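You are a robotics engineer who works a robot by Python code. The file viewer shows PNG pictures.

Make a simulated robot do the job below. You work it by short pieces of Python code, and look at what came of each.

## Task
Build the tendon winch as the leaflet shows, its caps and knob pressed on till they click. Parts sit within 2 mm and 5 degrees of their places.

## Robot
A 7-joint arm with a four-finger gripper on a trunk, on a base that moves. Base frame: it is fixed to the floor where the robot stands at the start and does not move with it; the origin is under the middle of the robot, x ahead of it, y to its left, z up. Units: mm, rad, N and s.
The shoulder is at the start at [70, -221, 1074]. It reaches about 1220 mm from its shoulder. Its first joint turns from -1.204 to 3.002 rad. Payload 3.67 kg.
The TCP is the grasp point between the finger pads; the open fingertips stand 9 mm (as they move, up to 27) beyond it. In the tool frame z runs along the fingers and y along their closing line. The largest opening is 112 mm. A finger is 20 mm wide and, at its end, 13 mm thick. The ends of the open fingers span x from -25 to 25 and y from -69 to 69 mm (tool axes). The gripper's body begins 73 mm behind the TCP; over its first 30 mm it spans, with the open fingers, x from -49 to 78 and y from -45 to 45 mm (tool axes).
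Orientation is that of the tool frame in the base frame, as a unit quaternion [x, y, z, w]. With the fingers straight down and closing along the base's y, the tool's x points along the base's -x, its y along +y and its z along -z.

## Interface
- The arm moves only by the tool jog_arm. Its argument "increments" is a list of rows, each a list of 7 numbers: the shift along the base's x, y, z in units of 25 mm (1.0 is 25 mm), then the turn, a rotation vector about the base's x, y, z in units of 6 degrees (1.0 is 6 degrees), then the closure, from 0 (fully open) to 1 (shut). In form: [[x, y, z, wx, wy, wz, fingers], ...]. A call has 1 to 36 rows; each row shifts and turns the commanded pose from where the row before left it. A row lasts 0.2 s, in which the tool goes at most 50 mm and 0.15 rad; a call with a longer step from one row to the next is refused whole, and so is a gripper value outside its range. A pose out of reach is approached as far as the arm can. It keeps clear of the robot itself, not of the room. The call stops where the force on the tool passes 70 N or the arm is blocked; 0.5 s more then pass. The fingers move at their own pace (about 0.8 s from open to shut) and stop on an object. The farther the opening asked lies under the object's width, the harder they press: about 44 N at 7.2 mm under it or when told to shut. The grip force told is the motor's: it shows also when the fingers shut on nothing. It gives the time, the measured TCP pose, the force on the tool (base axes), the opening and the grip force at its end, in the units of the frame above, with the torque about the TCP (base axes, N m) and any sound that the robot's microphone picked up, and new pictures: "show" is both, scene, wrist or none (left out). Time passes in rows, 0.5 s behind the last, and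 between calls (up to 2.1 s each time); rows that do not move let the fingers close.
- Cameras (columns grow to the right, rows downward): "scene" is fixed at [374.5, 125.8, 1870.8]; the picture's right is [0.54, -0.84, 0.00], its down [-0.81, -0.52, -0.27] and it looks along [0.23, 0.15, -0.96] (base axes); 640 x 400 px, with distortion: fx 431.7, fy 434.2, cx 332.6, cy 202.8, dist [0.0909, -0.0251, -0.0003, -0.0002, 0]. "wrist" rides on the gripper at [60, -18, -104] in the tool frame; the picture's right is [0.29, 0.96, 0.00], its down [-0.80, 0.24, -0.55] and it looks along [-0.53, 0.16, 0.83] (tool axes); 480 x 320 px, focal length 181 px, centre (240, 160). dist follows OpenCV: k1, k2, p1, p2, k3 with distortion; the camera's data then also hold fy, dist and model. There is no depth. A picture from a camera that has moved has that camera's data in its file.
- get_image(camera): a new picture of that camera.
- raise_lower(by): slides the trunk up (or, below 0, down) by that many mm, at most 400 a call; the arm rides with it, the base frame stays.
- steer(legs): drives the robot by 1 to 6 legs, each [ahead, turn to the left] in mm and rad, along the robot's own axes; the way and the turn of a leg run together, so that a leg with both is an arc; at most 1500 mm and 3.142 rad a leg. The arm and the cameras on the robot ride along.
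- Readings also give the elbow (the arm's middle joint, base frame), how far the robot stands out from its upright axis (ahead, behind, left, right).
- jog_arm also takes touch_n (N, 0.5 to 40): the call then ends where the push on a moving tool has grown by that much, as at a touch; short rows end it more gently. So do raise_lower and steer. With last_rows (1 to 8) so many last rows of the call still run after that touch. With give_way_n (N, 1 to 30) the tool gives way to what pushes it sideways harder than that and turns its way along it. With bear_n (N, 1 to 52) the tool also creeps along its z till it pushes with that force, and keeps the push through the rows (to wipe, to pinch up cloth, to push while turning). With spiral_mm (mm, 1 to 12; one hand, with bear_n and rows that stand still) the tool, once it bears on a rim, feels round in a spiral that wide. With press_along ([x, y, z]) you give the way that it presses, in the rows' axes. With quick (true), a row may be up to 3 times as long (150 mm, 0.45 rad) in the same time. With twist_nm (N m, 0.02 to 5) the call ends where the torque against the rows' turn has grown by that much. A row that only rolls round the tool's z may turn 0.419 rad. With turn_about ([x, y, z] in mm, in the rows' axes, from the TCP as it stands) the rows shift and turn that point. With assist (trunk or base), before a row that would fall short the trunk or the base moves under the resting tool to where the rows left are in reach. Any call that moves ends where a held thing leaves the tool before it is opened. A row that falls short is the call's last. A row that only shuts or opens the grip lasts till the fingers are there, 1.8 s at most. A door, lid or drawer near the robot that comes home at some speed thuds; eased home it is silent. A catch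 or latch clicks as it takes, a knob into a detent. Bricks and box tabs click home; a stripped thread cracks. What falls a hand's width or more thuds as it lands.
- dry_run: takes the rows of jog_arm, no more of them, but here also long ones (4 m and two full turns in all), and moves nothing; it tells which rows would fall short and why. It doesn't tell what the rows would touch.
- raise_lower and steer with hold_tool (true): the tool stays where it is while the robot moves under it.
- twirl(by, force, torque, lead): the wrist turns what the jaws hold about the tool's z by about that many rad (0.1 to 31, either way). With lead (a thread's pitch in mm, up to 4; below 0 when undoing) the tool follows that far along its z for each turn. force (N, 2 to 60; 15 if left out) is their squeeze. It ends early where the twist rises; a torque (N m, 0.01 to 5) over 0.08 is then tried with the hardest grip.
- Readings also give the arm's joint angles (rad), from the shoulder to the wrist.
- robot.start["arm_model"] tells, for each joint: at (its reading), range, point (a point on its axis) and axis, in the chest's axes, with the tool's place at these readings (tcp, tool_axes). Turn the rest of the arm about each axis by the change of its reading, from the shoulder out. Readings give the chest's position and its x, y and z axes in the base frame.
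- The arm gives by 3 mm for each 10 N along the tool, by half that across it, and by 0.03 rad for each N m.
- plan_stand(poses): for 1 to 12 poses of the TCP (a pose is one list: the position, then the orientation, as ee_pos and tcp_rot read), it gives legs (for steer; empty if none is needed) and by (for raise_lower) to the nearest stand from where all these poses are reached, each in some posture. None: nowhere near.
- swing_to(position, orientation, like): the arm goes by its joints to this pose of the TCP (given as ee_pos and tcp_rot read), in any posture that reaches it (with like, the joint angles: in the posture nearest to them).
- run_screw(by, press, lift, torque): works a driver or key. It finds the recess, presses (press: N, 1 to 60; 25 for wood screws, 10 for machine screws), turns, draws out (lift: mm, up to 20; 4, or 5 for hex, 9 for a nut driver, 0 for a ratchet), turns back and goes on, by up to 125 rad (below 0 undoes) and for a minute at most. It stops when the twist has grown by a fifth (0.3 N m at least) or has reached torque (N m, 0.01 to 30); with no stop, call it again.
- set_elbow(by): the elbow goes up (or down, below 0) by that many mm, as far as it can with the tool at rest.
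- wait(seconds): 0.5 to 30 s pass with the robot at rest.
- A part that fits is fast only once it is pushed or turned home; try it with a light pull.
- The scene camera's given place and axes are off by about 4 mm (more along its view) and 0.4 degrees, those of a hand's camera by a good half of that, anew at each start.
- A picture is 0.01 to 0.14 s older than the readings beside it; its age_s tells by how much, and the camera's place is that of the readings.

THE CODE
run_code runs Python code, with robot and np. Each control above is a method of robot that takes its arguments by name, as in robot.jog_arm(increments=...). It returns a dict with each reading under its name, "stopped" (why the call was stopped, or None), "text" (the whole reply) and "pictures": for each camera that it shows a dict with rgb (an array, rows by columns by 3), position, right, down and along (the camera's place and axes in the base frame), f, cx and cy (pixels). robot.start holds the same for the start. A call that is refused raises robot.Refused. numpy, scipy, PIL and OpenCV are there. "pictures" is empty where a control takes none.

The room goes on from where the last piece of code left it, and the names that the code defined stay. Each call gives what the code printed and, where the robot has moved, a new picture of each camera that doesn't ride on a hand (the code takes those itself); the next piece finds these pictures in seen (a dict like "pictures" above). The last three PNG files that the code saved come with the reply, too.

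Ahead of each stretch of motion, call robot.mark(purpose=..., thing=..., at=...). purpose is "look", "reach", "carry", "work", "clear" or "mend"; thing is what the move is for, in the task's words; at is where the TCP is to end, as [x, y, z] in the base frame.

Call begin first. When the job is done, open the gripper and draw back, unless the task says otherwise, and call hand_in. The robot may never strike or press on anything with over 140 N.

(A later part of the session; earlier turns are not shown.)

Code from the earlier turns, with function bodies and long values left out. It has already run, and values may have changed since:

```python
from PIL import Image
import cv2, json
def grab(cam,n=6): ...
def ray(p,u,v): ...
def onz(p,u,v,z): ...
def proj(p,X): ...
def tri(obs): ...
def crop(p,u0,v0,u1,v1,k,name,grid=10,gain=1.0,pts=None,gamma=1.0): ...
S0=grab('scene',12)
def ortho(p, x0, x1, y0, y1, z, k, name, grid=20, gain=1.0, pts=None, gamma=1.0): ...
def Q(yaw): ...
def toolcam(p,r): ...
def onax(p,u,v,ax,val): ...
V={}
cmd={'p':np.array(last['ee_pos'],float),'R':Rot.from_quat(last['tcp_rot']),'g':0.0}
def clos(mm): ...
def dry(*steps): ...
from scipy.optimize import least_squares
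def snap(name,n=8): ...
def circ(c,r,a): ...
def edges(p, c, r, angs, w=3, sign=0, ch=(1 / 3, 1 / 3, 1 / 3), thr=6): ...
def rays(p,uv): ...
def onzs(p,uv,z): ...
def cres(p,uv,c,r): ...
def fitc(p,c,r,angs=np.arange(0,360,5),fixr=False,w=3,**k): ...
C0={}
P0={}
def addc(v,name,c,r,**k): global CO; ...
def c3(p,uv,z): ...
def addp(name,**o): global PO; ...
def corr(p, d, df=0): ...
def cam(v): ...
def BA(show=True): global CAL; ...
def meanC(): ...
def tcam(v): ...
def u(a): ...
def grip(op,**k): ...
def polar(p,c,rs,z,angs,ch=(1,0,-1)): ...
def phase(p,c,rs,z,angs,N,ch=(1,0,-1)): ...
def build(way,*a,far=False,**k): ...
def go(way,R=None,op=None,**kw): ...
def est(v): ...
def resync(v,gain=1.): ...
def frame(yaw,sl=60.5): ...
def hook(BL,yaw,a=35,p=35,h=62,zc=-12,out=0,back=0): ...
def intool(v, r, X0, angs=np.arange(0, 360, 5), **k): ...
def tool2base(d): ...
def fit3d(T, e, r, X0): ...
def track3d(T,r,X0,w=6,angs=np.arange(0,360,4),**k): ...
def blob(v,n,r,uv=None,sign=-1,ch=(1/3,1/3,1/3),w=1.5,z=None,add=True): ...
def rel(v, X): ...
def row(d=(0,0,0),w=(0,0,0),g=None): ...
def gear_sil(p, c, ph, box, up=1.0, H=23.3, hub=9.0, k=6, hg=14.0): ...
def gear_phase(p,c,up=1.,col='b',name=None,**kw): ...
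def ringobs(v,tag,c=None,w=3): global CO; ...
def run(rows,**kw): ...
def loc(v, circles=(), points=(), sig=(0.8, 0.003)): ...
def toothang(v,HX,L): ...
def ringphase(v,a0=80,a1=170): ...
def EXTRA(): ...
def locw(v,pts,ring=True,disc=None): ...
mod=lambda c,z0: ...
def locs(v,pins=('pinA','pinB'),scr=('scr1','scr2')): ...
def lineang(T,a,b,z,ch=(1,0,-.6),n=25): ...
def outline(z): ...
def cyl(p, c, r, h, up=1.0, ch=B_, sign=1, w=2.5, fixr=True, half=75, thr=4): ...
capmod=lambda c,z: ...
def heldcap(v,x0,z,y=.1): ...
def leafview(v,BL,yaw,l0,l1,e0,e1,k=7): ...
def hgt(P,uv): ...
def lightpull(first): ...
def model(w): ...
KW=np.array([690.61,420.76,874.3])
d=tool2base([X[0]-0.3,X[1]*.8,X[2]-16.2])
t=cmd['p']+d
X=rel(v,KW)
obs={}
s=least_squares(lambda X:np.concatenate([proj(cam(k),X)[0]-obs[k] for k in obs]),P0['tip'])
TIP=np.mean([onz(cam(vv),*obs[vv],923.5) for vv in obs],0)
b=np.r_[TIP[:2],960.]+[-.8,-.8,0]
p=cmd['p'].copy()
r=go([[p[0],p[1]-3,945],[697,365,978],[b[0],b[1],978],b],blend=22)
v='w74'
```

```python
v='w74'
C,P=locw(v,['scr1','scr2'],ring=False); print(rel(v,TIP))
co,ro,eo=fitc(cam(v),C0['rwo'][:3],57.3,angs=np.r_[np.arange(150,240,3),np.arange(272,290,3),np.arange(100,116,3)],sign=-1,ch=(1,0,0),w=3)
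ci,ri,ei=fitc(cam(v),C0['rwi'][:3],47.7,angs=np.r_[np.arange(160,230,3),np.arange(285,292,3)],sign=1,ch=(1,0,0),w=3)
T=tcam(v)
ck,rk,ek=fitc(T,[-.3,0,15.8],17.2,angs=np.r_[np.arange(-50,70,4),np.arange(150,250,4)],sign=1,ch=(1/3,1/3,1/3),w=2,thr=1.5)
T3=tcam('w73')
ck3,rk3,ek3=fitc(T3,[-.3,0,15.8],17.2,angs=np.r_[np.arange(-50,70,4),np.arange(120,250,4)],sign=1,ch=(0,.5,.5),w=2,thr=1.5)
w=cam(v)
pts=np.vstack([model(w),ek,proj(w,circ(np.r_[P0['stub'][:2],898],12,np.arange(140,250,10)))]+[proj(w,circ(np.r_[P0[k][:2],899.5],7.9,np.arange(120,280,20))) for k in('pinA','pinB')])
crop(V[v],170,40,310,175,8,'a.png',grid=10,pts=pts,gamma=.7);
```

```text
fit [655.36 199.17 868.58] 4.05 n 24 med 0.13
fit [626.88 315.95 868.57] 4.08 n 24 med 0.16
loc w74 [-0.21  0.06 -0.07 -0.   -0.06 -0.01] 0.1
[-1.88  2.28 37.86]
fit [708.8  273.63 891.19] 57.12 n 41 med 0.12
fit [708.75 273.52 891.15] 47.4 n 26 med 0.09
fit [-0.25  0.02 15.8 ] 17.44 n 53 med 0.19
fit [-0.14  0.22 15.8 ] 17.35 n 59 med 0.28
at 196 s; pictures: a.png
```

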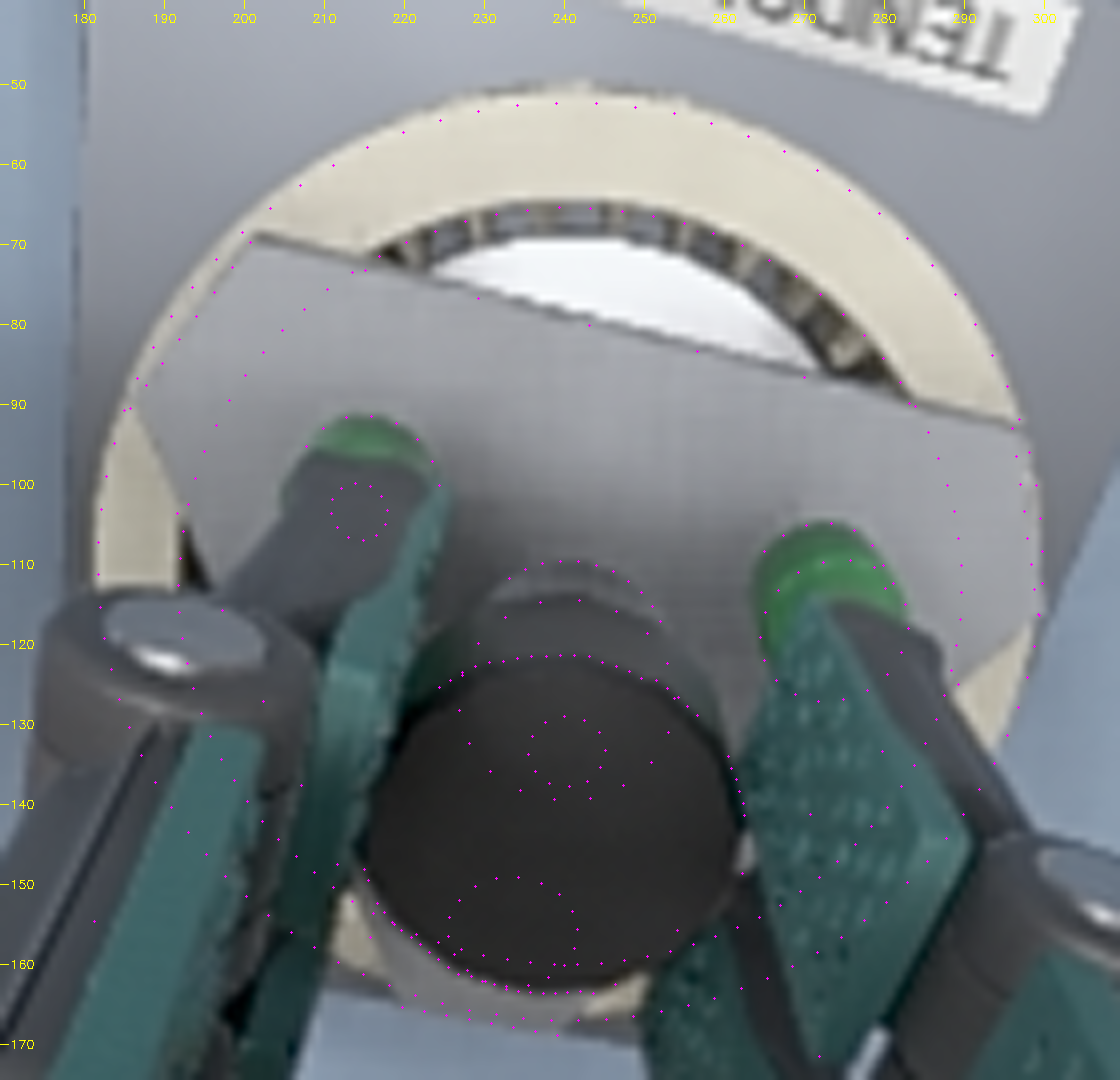

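```python
KH=np.array([-.2,.1,15.8])
X=rel('w74',TIP)
d=tool2base([X[0]-KH[0],X[1]-KH[1],0])*.7; d[2]=-2.5; print(d); assert np.linalg.norm(d)<4
t=cmd['p']+d
robot.mark(purpose='carry',thing='knob',at=list(map(float,t)))
r=go([t],vmax=2,touch_n=4)
snap('w75'); v='w75'
C,P=locw(v,['scr1','scr2'],ring=False); print(rel(v,TIP))
w=cam(v)
pts=np.vstack([model(w),proj(w,circ(np.r_[P0['stub'][:2],898],12,np.arange(140,250,10)))]+[proj(w,circ(np.r_[P0[k][:2],899.5],7.9,np.arange(120,280,20))) for k in('pinA','pinB')])
crop(V[v],170,40,310,175,8,'a.png',grid=10,pts=pts,gamma=.7);
```

```text
[ 0.89  1.71 -2.5 ]
t: 196.9 | ee_pos: [710.7, 275.4, 959.2] | tcp_rot: [-0.084, 0.996, -0.003, -0.003] | ft_force: [-0.4, -1.1, -0.1] | moment: [-0.01, 0.0, 0.01] | opening: 34.0 | grasp_force: 44.2 | joint angles: [2.096, 0.651, 1.168, 2.028, -1.218, -1.344, 1.592] | joints allow a turn about the tool's z of: [2.618, -4.538] | stops so far: 1, the hardest at 78 N
   cmd [709.61 275.   957.5 ] stopped None chest z 1073.0
w75 cam in tool [  61.07  -19.93 -103.5 ] [-0.5305, 0.1618, 0.8321] [0.2886, 0.9575, -0.0022]
   vs cmd [  59.37  -18.78 -105.7 ] [-0.526, 0.1539, 0.8364] [0.2826, 0.9592, 0.0012]
fit [655.33 199.5  868.58] 4.1 n 24 med 0.19
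fit [626.64 317.14 868.57] 4.14 n 24 med 0.11
loc w75 [-0.56 -0.55  0.59  0.03 -0.17 -0.09] 1.2
[ 0.63  0.78 35.65]
at 197 s; pictures: scene, a.png
```

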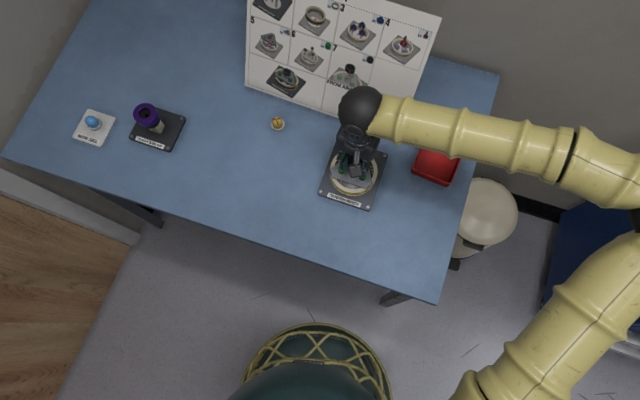

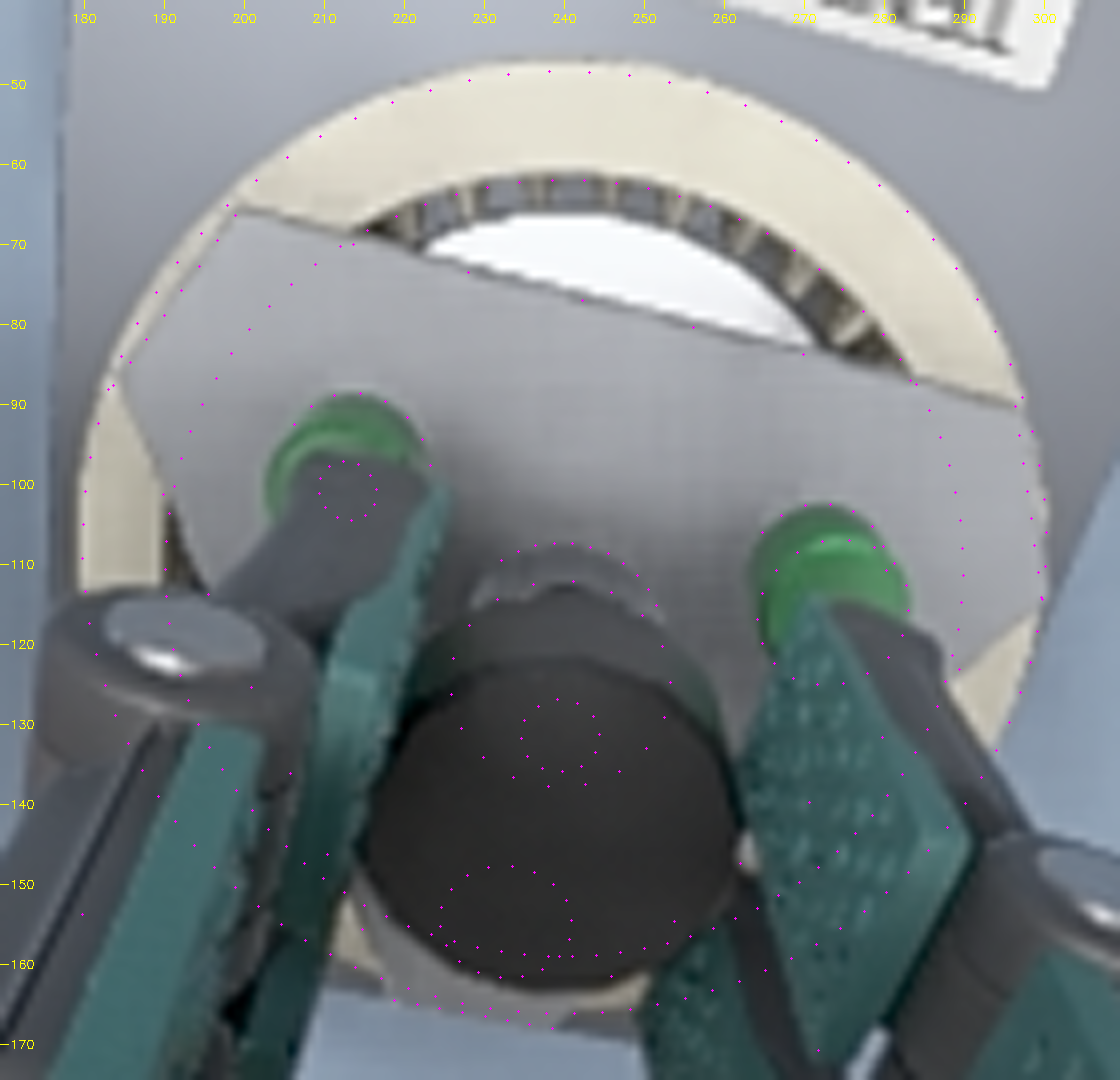

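```python
X=rel('w75',TIP)
d=tool2base([(X[0]-KH[0])*.4,(X[1]-KH[1])*.6,0]); d[2]=0; print(d); assert np.linalg.norm(d)<1
t=cmd['p']+d; t[2]=941.0
robot.mark(purpose='work',thing='knob',at=list(map(float,t)))
r=go([cmd['p']+d+[0,0,-.8],t],vmax=2,touch_n=12,blend=.5)
snap('w76'); v='w76'
C,P=locw(v,['scr1','scr2'],ring=False); print(rel(v,TIP))
crop(V[v],170,30,310,175,8,'a.png',grid=10,pts=np.vstack([model(cam(v)),ek]),gamma=.7);
```

```text
[-0.4   0.35  0.  ]
t: 199.8 | ee_pos: [709.3, 274.6, 948.7] | tcp_rot: [-0.084, 0.996, -0.003, -0.003] | ft_force: [-0.6, -0.1, 1.7] | moment: [0.0, 0.06, -0.03] | opening: 34.0 | grasp_force: 43.7 | joint angles: [2.093, 0.646, 1.152, 2.033, -1.227, -1.326, 1.597] | joints allow a turn about the tool's z of: [2.618, -4.538] | heard: snap | stops so far: 1, the hardest at 78 N | stopped in row 12: the force on the tool changed by as much as was asked; the commanded pose now lies on the row's line, as far along as the tool got
   cmd [709.21 275.35 941.  ] stopped stopped in row 12: the force on the tool changed by as much as was asked; the commanded pose now lies on the row's line, as far along as the tool got chest z 1072.8
   cmd on line [709.21 275.35 948.68]
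w76 cam in tool [  61.08  -20.02 -103.  ] [-0.5312, 0.1582, 0.8323] [0.2883, 0.9575, 0.0019]
   vs cmd [  60.57  -19.83 -103.52] [-0.5267, 0.1503, 0.8366] [0.2823, 0.9593, 0.0053]
fit [655.57 197.75 868.58] 4.03 n 24 med 0.17
fit [627.21 314.86 868.57] 4.06 n 24 med 0.17
loc w76 [ 0.6   0.05  0.34 -0.06  0.17  0.03] 0.6
[-0.74  0.18 25.21]
at 200 s; pictures: scene, a.png
```

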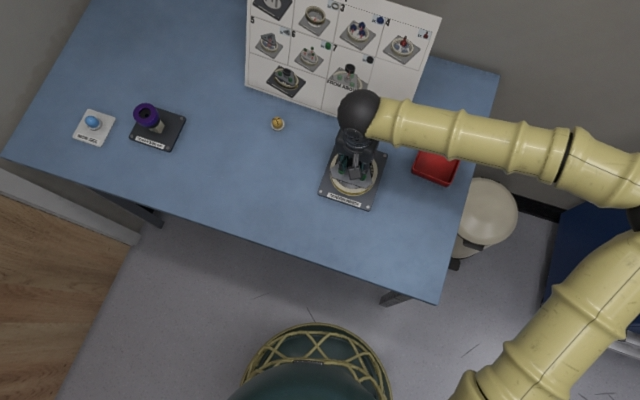

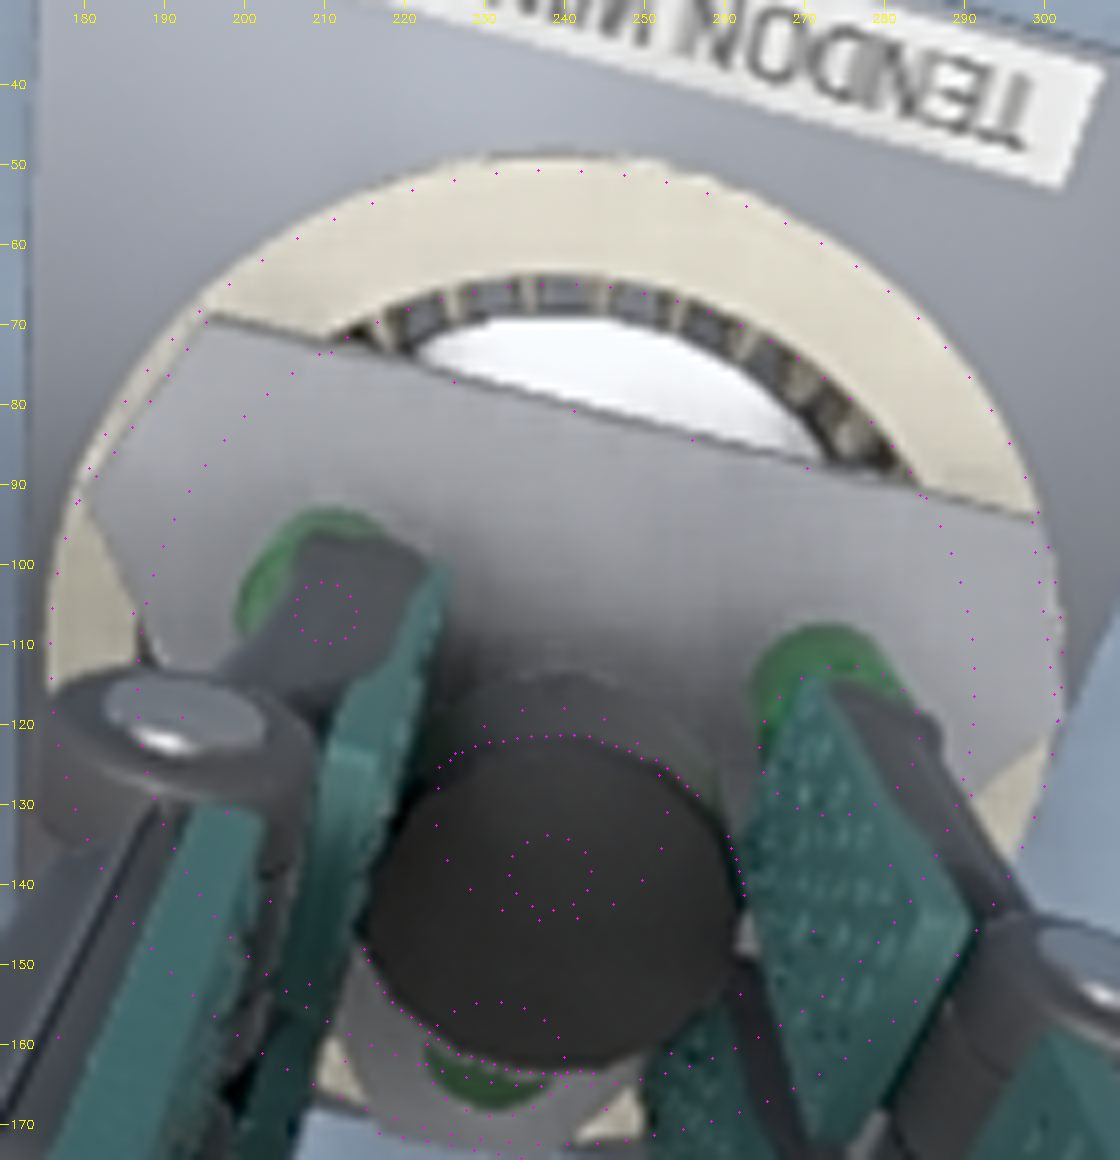

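```python
z0=cmd['p'][2]
robot.mark(purpose='work',thing='knob',at=list(map(float,cmd['p']+[0,0,4])))
r=run([row([0,0,.45])]*12,touch_n=3.2)
snap('w77'); v='w77'
C,P=locw(v,['scr1','scr2'],ring=False); print(rel(v,TIP))
crop(V[v],170,30,310,175,8,'a.png',grid=10,pts=np.vstack([model(cam(v)),ek]),gamma=.7);
```

```text
t: 202.7 | ee_pos: [709.0, 274.9, 953.7] | tcp_rot: [-0.084, 0.996, -0.003, -0.003] | ft_force: [0.2, -2.4, -0.9] | moment: [-0.11, 0.03, 0.0] | opening: 34.0 | grasp_force: 43.6 | joint angles: [2.1, 0.644, 1.154, 2.03, -1.218, -1.33, 1.593] | joints allow a turn about the tool's z of: [2.618, -4.538] | stops so far: 1, the hardest at 78 N
   cmd [709.21 275.35 954.08] stopped None chest z 1073.0
w77 cam in tool [  61.55  -18.02 -103.01] [-0.5321, 0.1557, 0.8323] [0.2877, 0.9577, 0.0047]
   vs cmd [  61.27  -17.48 -103.12] [-0.5276, 0.1478, 0.8366] [0.2818, 0.9594, 0.0081]
fit [654.92 199.28 868.58] 4.1 n 24 med 0.18
fit [626.78 316.17 868.57] 4.08 n 24 med 0.19
loc w77 [-0.37  0.15  0.03 -0.04  0.   -0.18] 0.4
[-1.09 -0.52 30.53]
at 203 s; pictures: scene, a.png
```

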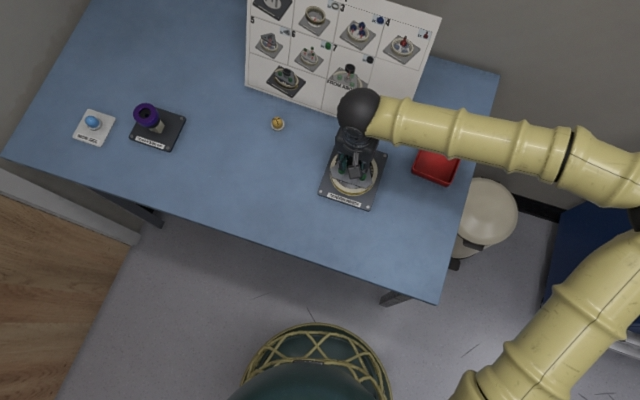

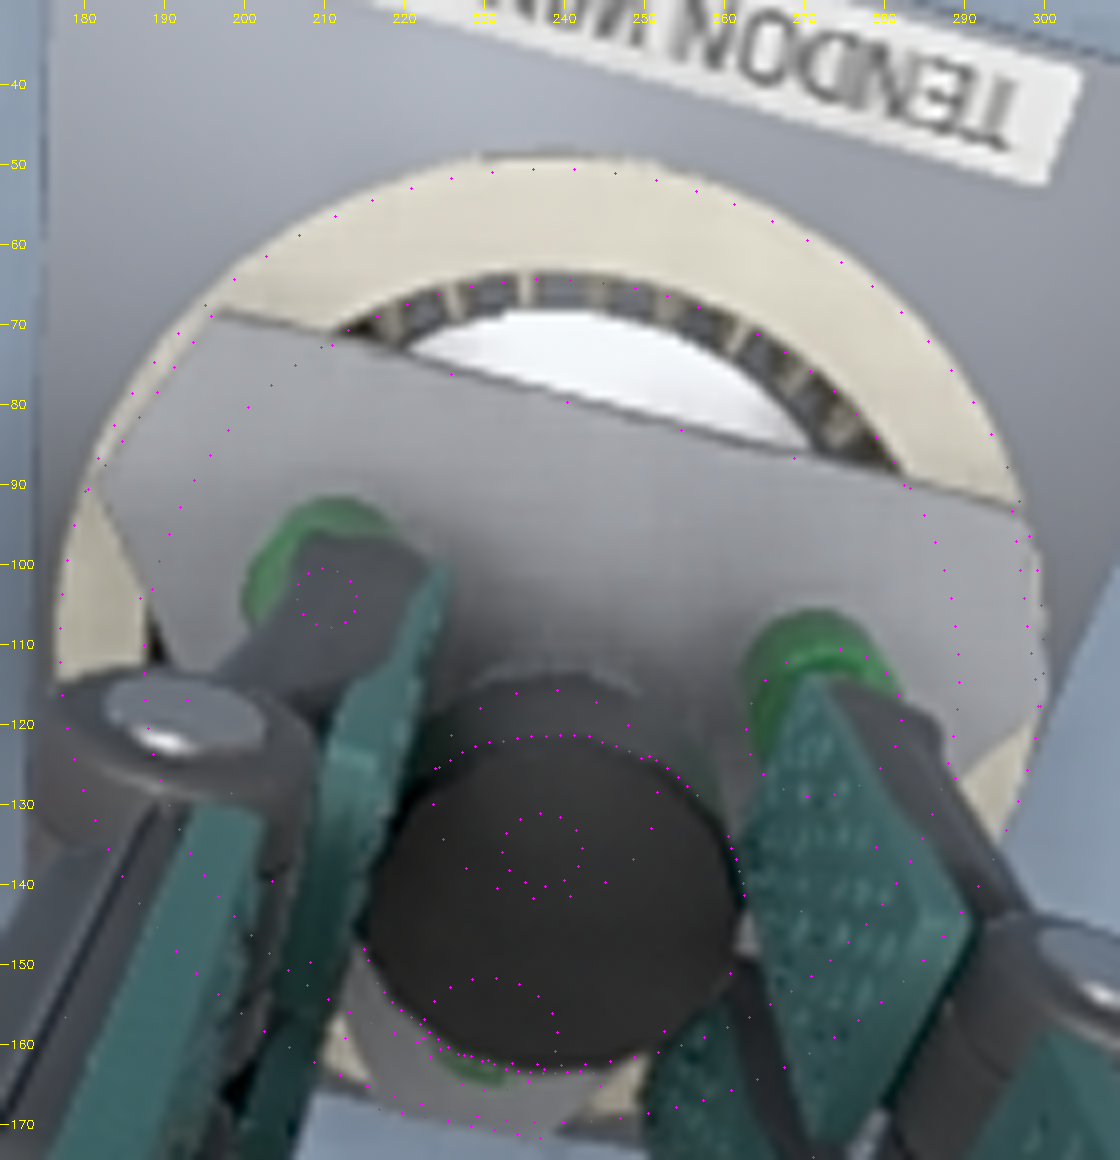

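```python
t=cmd['p']+[.2,-.2,0]; t[2]=941.0
robot.mark(purpose='work',thing='knob',at=[float(t[0]),float(t[1]),948.7])
r=go([t],vmax=2,touch_n=11)
snap('w78'); v='w78'
C,P=locw(v,['scr1','scr2'],ring=False); print(rel(v,TIP))
crop(V[v],170,30,310,175,8,'a.png',grid=10,pts=np.vstack([model(cam(v)),ek]),gamma=.7);
```

```text
t: 204.9 | ee_pos: [709.3, 274.6, 948.5] | tcp_rot: [-0.085, 0.996, -0.003, -0.002] | ft_force: [-1.1, -1.4, 1.4] | moment: [-0.02, 0.04, 0.02] | opening: 34.0 | grasp_force: 43.6 | joint angles: [2.1, 0.644, 1.143, 2.033, -1.223, -1.319, 1.595] | joints allow a turn about the tool's z of: [2.618, -4.538] | stops so far: 1, the hardest at 78 N | stopped in row 8: the force on the tool changed by as much as was asked; the commanded pose now lies on the row's line, as far along as the tool got
   cmd [709.41 275.15 941.  ] stopped stopped in row 8: the force on the tool changed by as much as was asked; the commanded pose now lies on the row's line, as far along as the tool got chest z 1072.9
   cmd on line [709.29 275.26 948.49]
w78 cam in tool [  60.83  -19.43 -103.22] [-0.53, 0.1578, 0.8331] [0.2862, 0.9582, 0.0007]
   vs cmd [  60.56  -19.24 -103.61] [-0.5269, 0.1508, 0.8364] [0.2821, 0.9594, 0.0048]
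fit [655.59 198.36 868.58] 4.02 n 24 med 0.2
fit [627.23 315.45 868.57] 4.05 n 24 med 0.18
loc w78 [ 0.26 -0.09  0.2  -0.01  0.1  -0.02] 0.2
[-0.72  0.11 25.14]
at 205 s; pictures: scene, a.png
```

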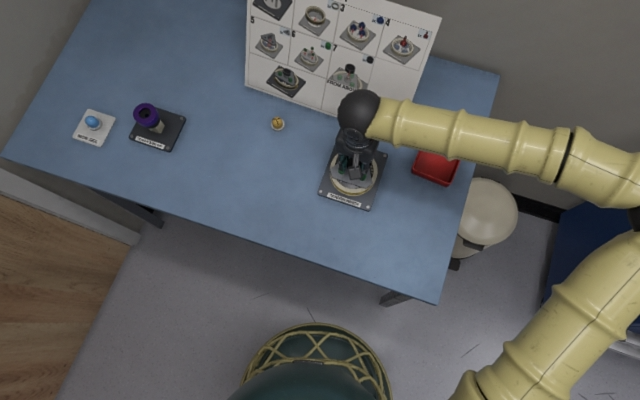

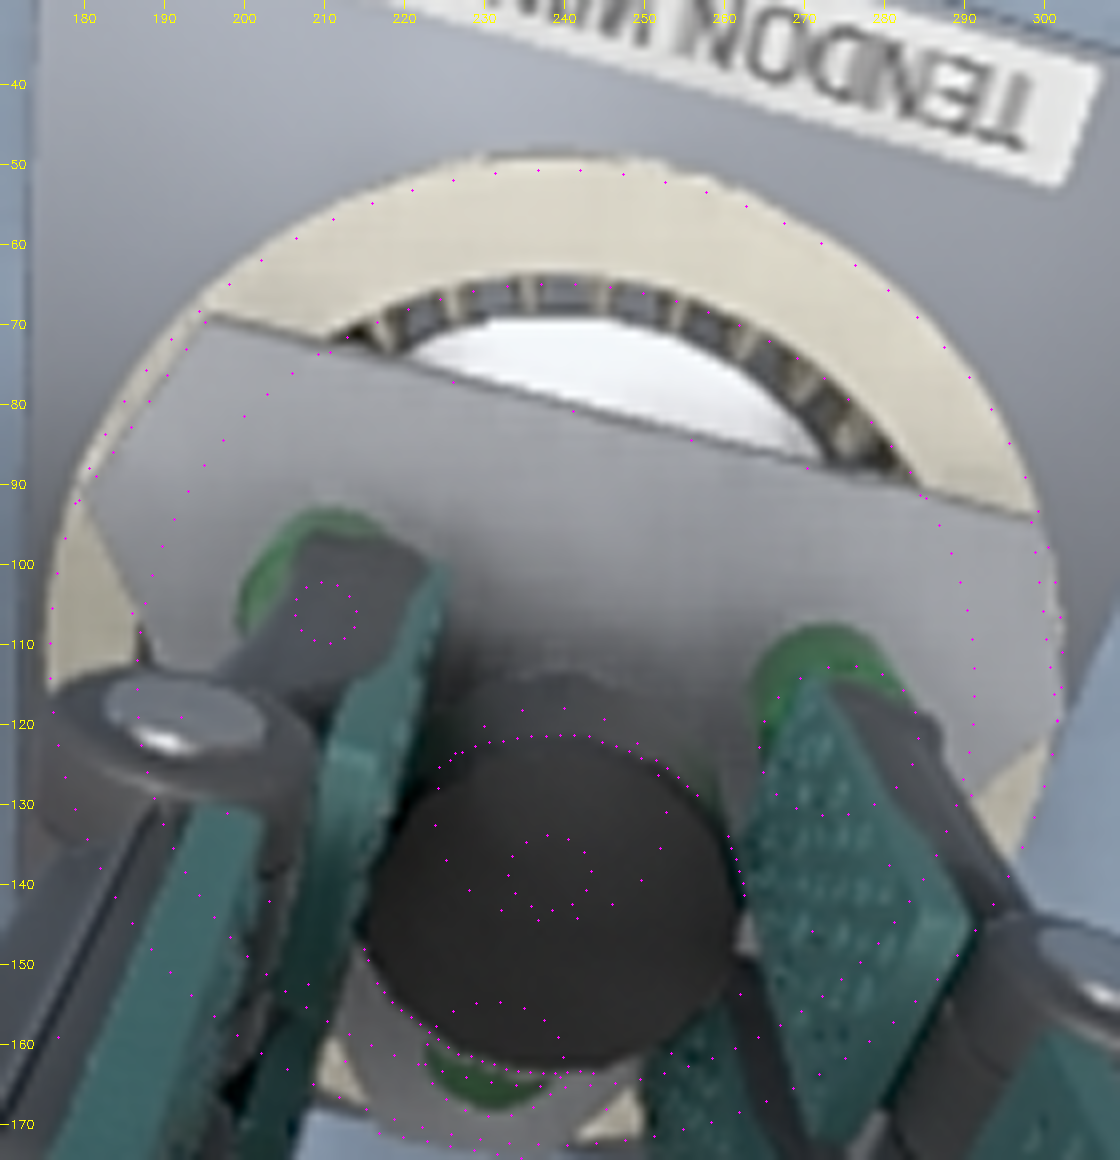

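```python
p=cmd['p'].copy(); t=np.array([650.,405.,1005.])
robot.mark(purpose='clear',thing='knob',at=list(t))
run([row(g=clos(48))])
r=go([[p[0],p[1],1000],t],op=60,blend=25,gspan=(.2,.7))
snap('w79'); v='w79'
crop(V[v],0,0,480,320,3,'b.png',grid=40,gamma=.8)
crop(V[v],20,20,190,170,8,'a.png',grid=10,gamma=.7);
```

```text
t: 205.5 | ee_pos: [708.7, 275.0, 948.2] | tcp_rot: [-0.085, 0.996, -0.003, -0.002] | ft_force: [-0.5, -0.2, -0.6] | mean force: [-0.22, 0.22, 0.4] | moment: [0.0, -0.02, -0.01] | opening: 47.6 | grasp_force: 0.0 | joint angles: [2.1, 0.642, 1.141, 2.033, -1.223, -1.318, 1.593] | joints allow a turn about the tool's z of: [2.618, -4.538] | stops so far: 1, the hardest at 78 N
   cmd [709.29 275.26 948.49] stopped None chest z 1073.0
t: 207.9 | ee_pos: [650.2, 405.3, 1005.9] | tcp_rot: [-0.086, 0.996, 0.001, -0.004] | ft_force: [0.8, 0.4, -0.3] | moment: [-0.01, 0.0, 0.04] | opening: 60.6 | grasp_force: 0.0 | joint angles: [2.114, 0.38, 1.239, 1.848, -1.101, -1.344, 1.667] | joints allow a turn about the tool's z of: [2.269, -4.712] | stops so far: 1, the hardest at 78 N
   cmd [ 650.  405. 1005.] stopped None chest z 1072.7
w79 cam in tool [  60.08  -19.66 -100.69] [-0.532, 0.1583, 0.8319] [0.288, 0.9576, 0.002]
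   vs cmd [  59.09  -19.54 -102.  ] [-0.5259, 0.1593, 0.8356] [0.2858, 0.9583, -0.0028]
at 208 s; pictures: scene, b.png, a.png
```

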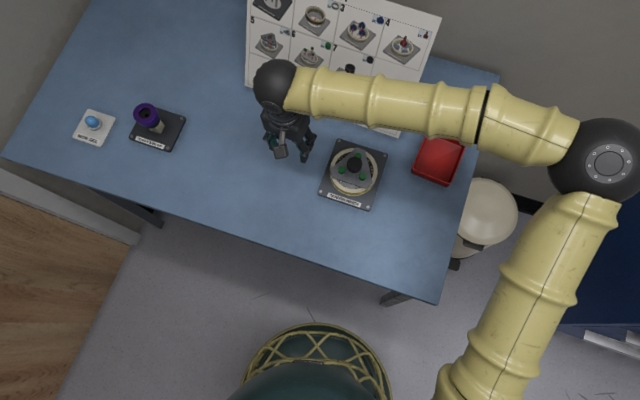

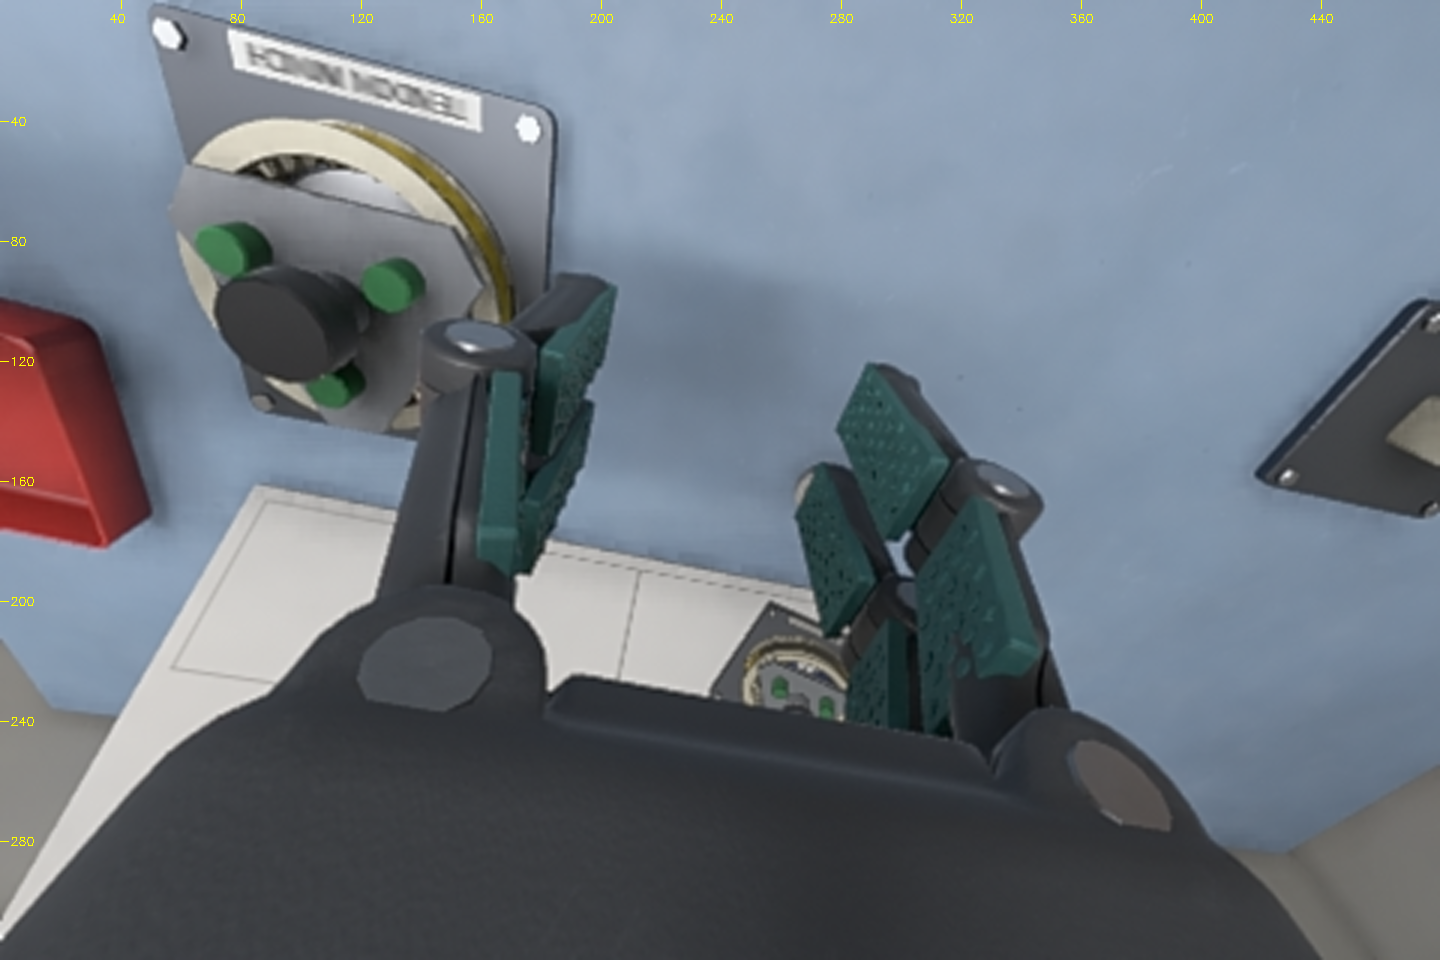

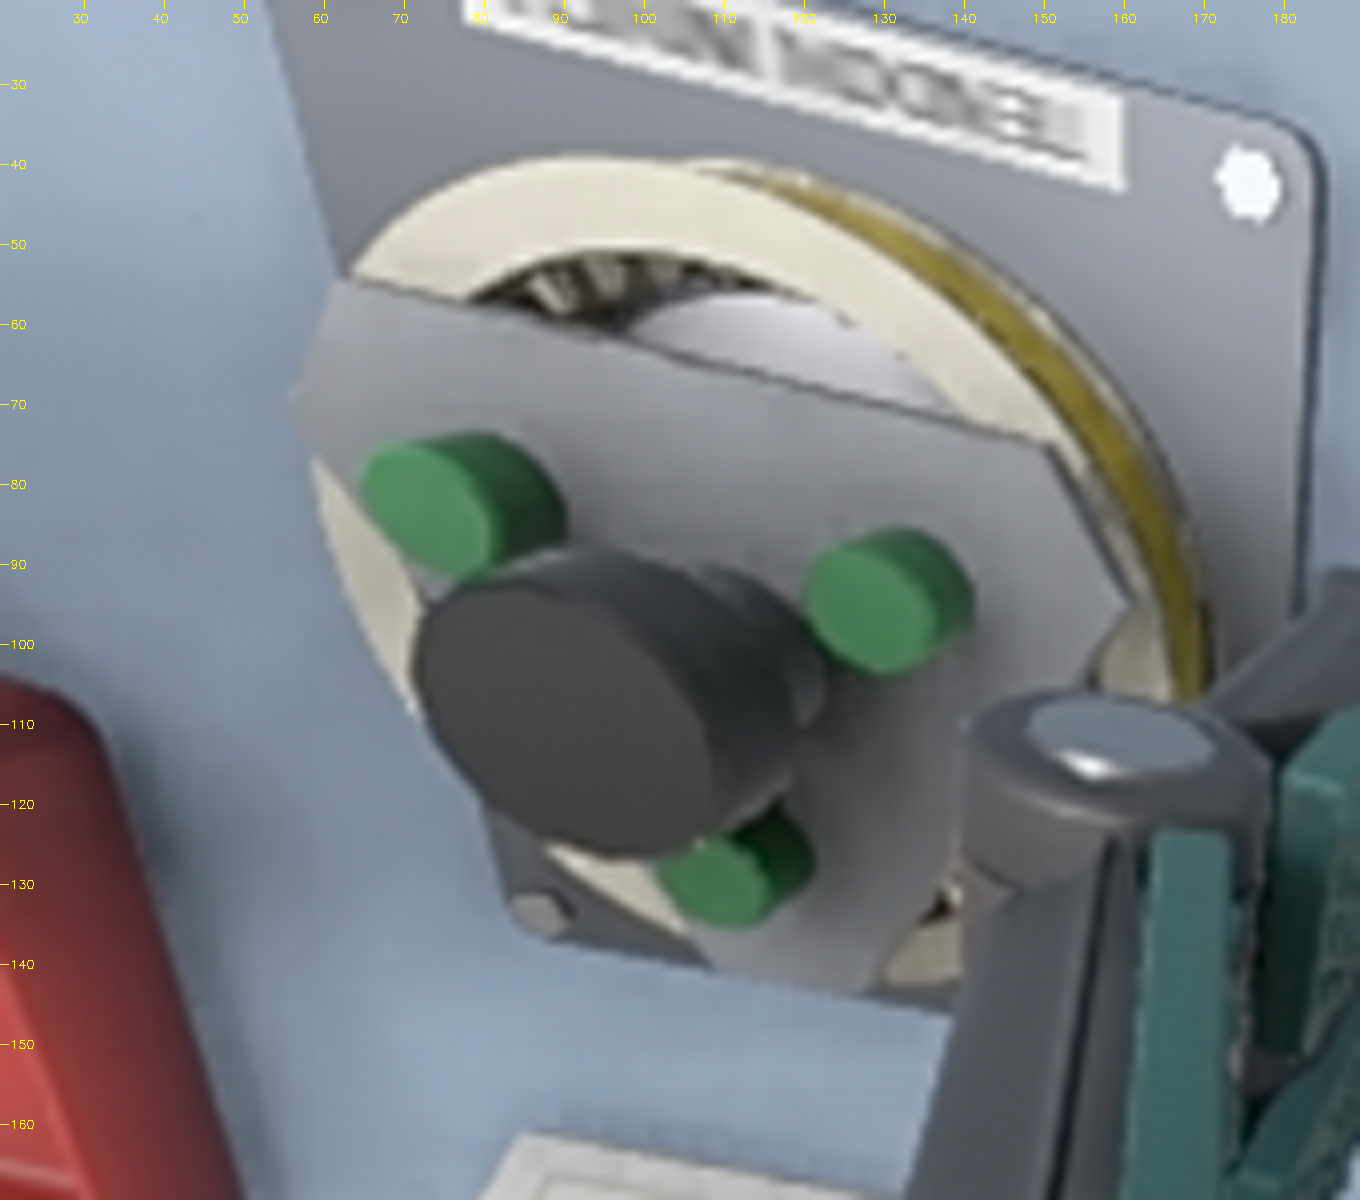

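```python
v='w79'
C,P=locw(v,['scr1','scr2','scr4'],ring=False); w=cam(v)
G_=(-.5,1,-.5); E=[]
def zfit(c,r,h,A1,A2,ch,sign):
    z=c[2]
    for ww in (2.5,1.5):
        e1=edges(w,[c[0],c[1],z],r,A1,w=ww,sign=sign,ch=ch,thr=2); e2=edges(w,[c[0],c[1],z-h],r,A2,w=ww,sign=sign,ch=ch,thr=2)
        s=least_squares(lambda x:np.r_[cres(w,e1,[c[0],c[1],x[0]],r),cres(w,e2,[c[0],c[1],x[0]-h],r)],[z],loss='cauchy',f_scale=.3); z=s.x[0]
    E.append(np.vstack([e1,e2])); return round(z,2),len(e1),len(e2),np.median(abs(s.fun)).round(2)
for k in 'ABC':
    c=np.r_[P0['pin'+k][:2],911.5]; dd=c[:2]-w['position'][:2]; a=np.degrees(np.arctan2(dd[1],dd[0]))
    print('cap',k,zfit(c,7.9,11.8,a+(np.arange(-60,61,6) if k!='C' else np.arange(10,80,6)),a+180+np.arange(-50,51,6),G_,-1))
c=np.r_[P0['stub'][:2],933]; dd=c[:2]-w['position'][:2]; a=np.degrees(np.arctan2(dd[1],dd[0]))
print('knob',zfit(c,17.35,15.6,a+np.arange(-60,55,5),a+180+np.arange(20,70,6),(1,0,0),1))
co,ro,eo=fitc(w,np.r_[709.2,273.6,891.2],57.3,angs=np.arange(200,240,2),sign=-1,ch=(1,0,0),w=2,fixr=False)
pts=np.vstack([proj(w,outline(898)),proj(w,circ([709.5,273.9,891.2],57.3,np.arange(100,300,4))),proj(w,circ([709.5,273.9,891.2],47.6,np.arange(140,240,4))),proj(w,circ([709.5,273.9,933.2],17.35,np.arange(0,360,10)))]+[proj(w,circ(np.r_[P0['pin'+k][:2],912.],7.9,np.arange(0,360,20))) for k in 'ABC'])
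crop(V[v],40,25,190,155,9,'a.png',grid=10,gamma=.7,pts=pts)
s1=seen['scene']['rgb']; s0=np.asarray(S0['rgb'])
Image.fromarray(cv2.resize(np.vstack([s0[:320].astype(np.uint8),np.asarray(s1)[:320].astype(np.uint8)]),None,fx=2,fy=2,interpolation=cv2.INTER_CUBIC)).save('b.png')
```

```text
fit [655.31 199.76 868.58] 3.93 n 24 med 0.11
fit [627.23 315.75 868.57] 4.03 n 24 med 0.18
fit [790.66 232.96 868.32] 3.81 n 17 med 0.1
loc w79 [ 0.42  0.28 -0.79 -0.05 -0.15 -0.08] 1.5
cap A (np.float64(912.02), 21, 17, np.float64(0.37))
cap B (np.float64(912.38), 21, 17, np.float64(0.1))
cap C (np.float64(911.68), 12, 12, np.float64(0.37))
knob (np.float64(932.22), 22, 8, np.float64(0.15))
fit [709.81 274.21 891.2 ] 58.22 n 20 med 0.1
at 208 s; pictures: a.png, b.png
```

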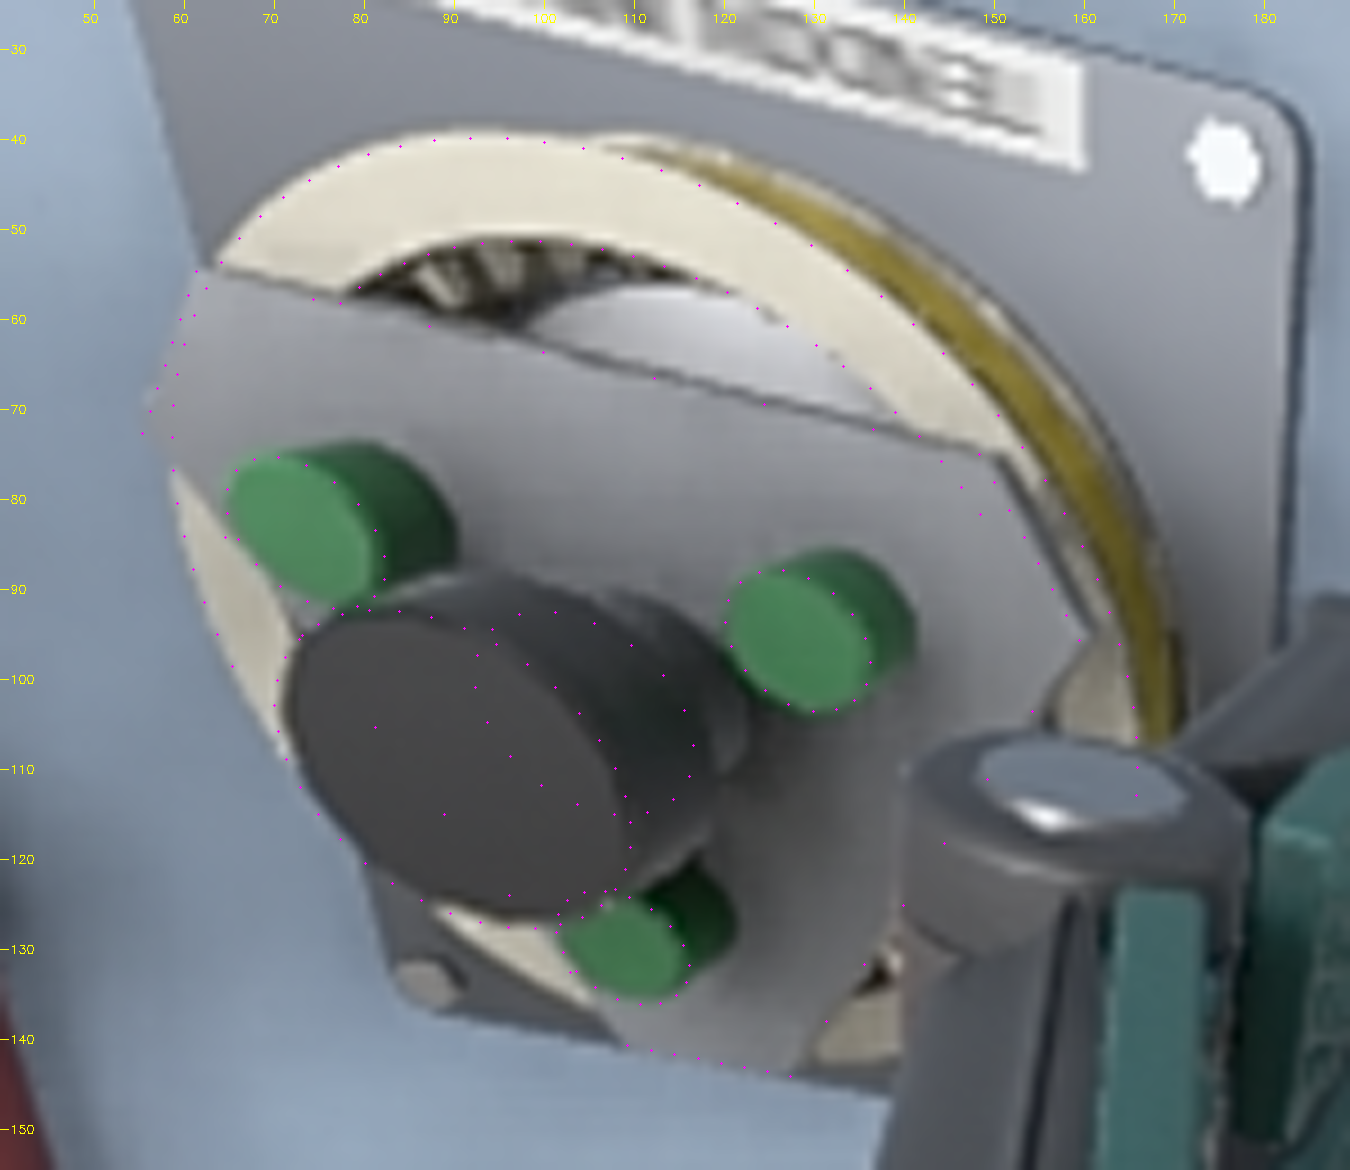

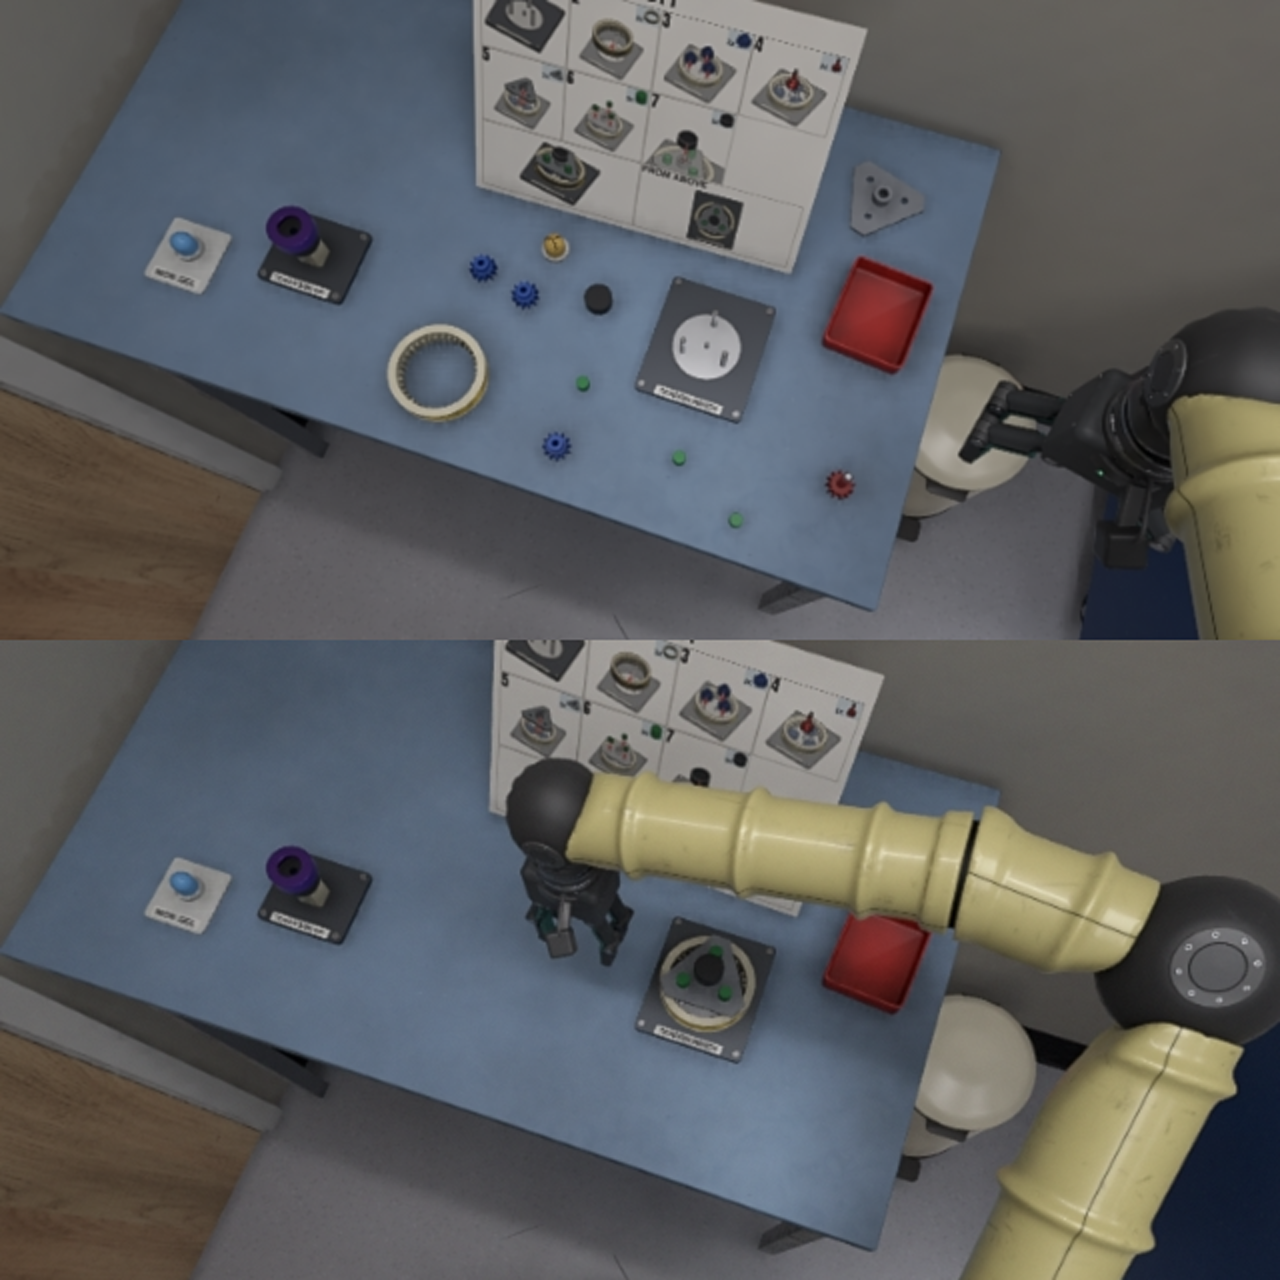

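Request:
hand_in()

```text
Handed in.
```

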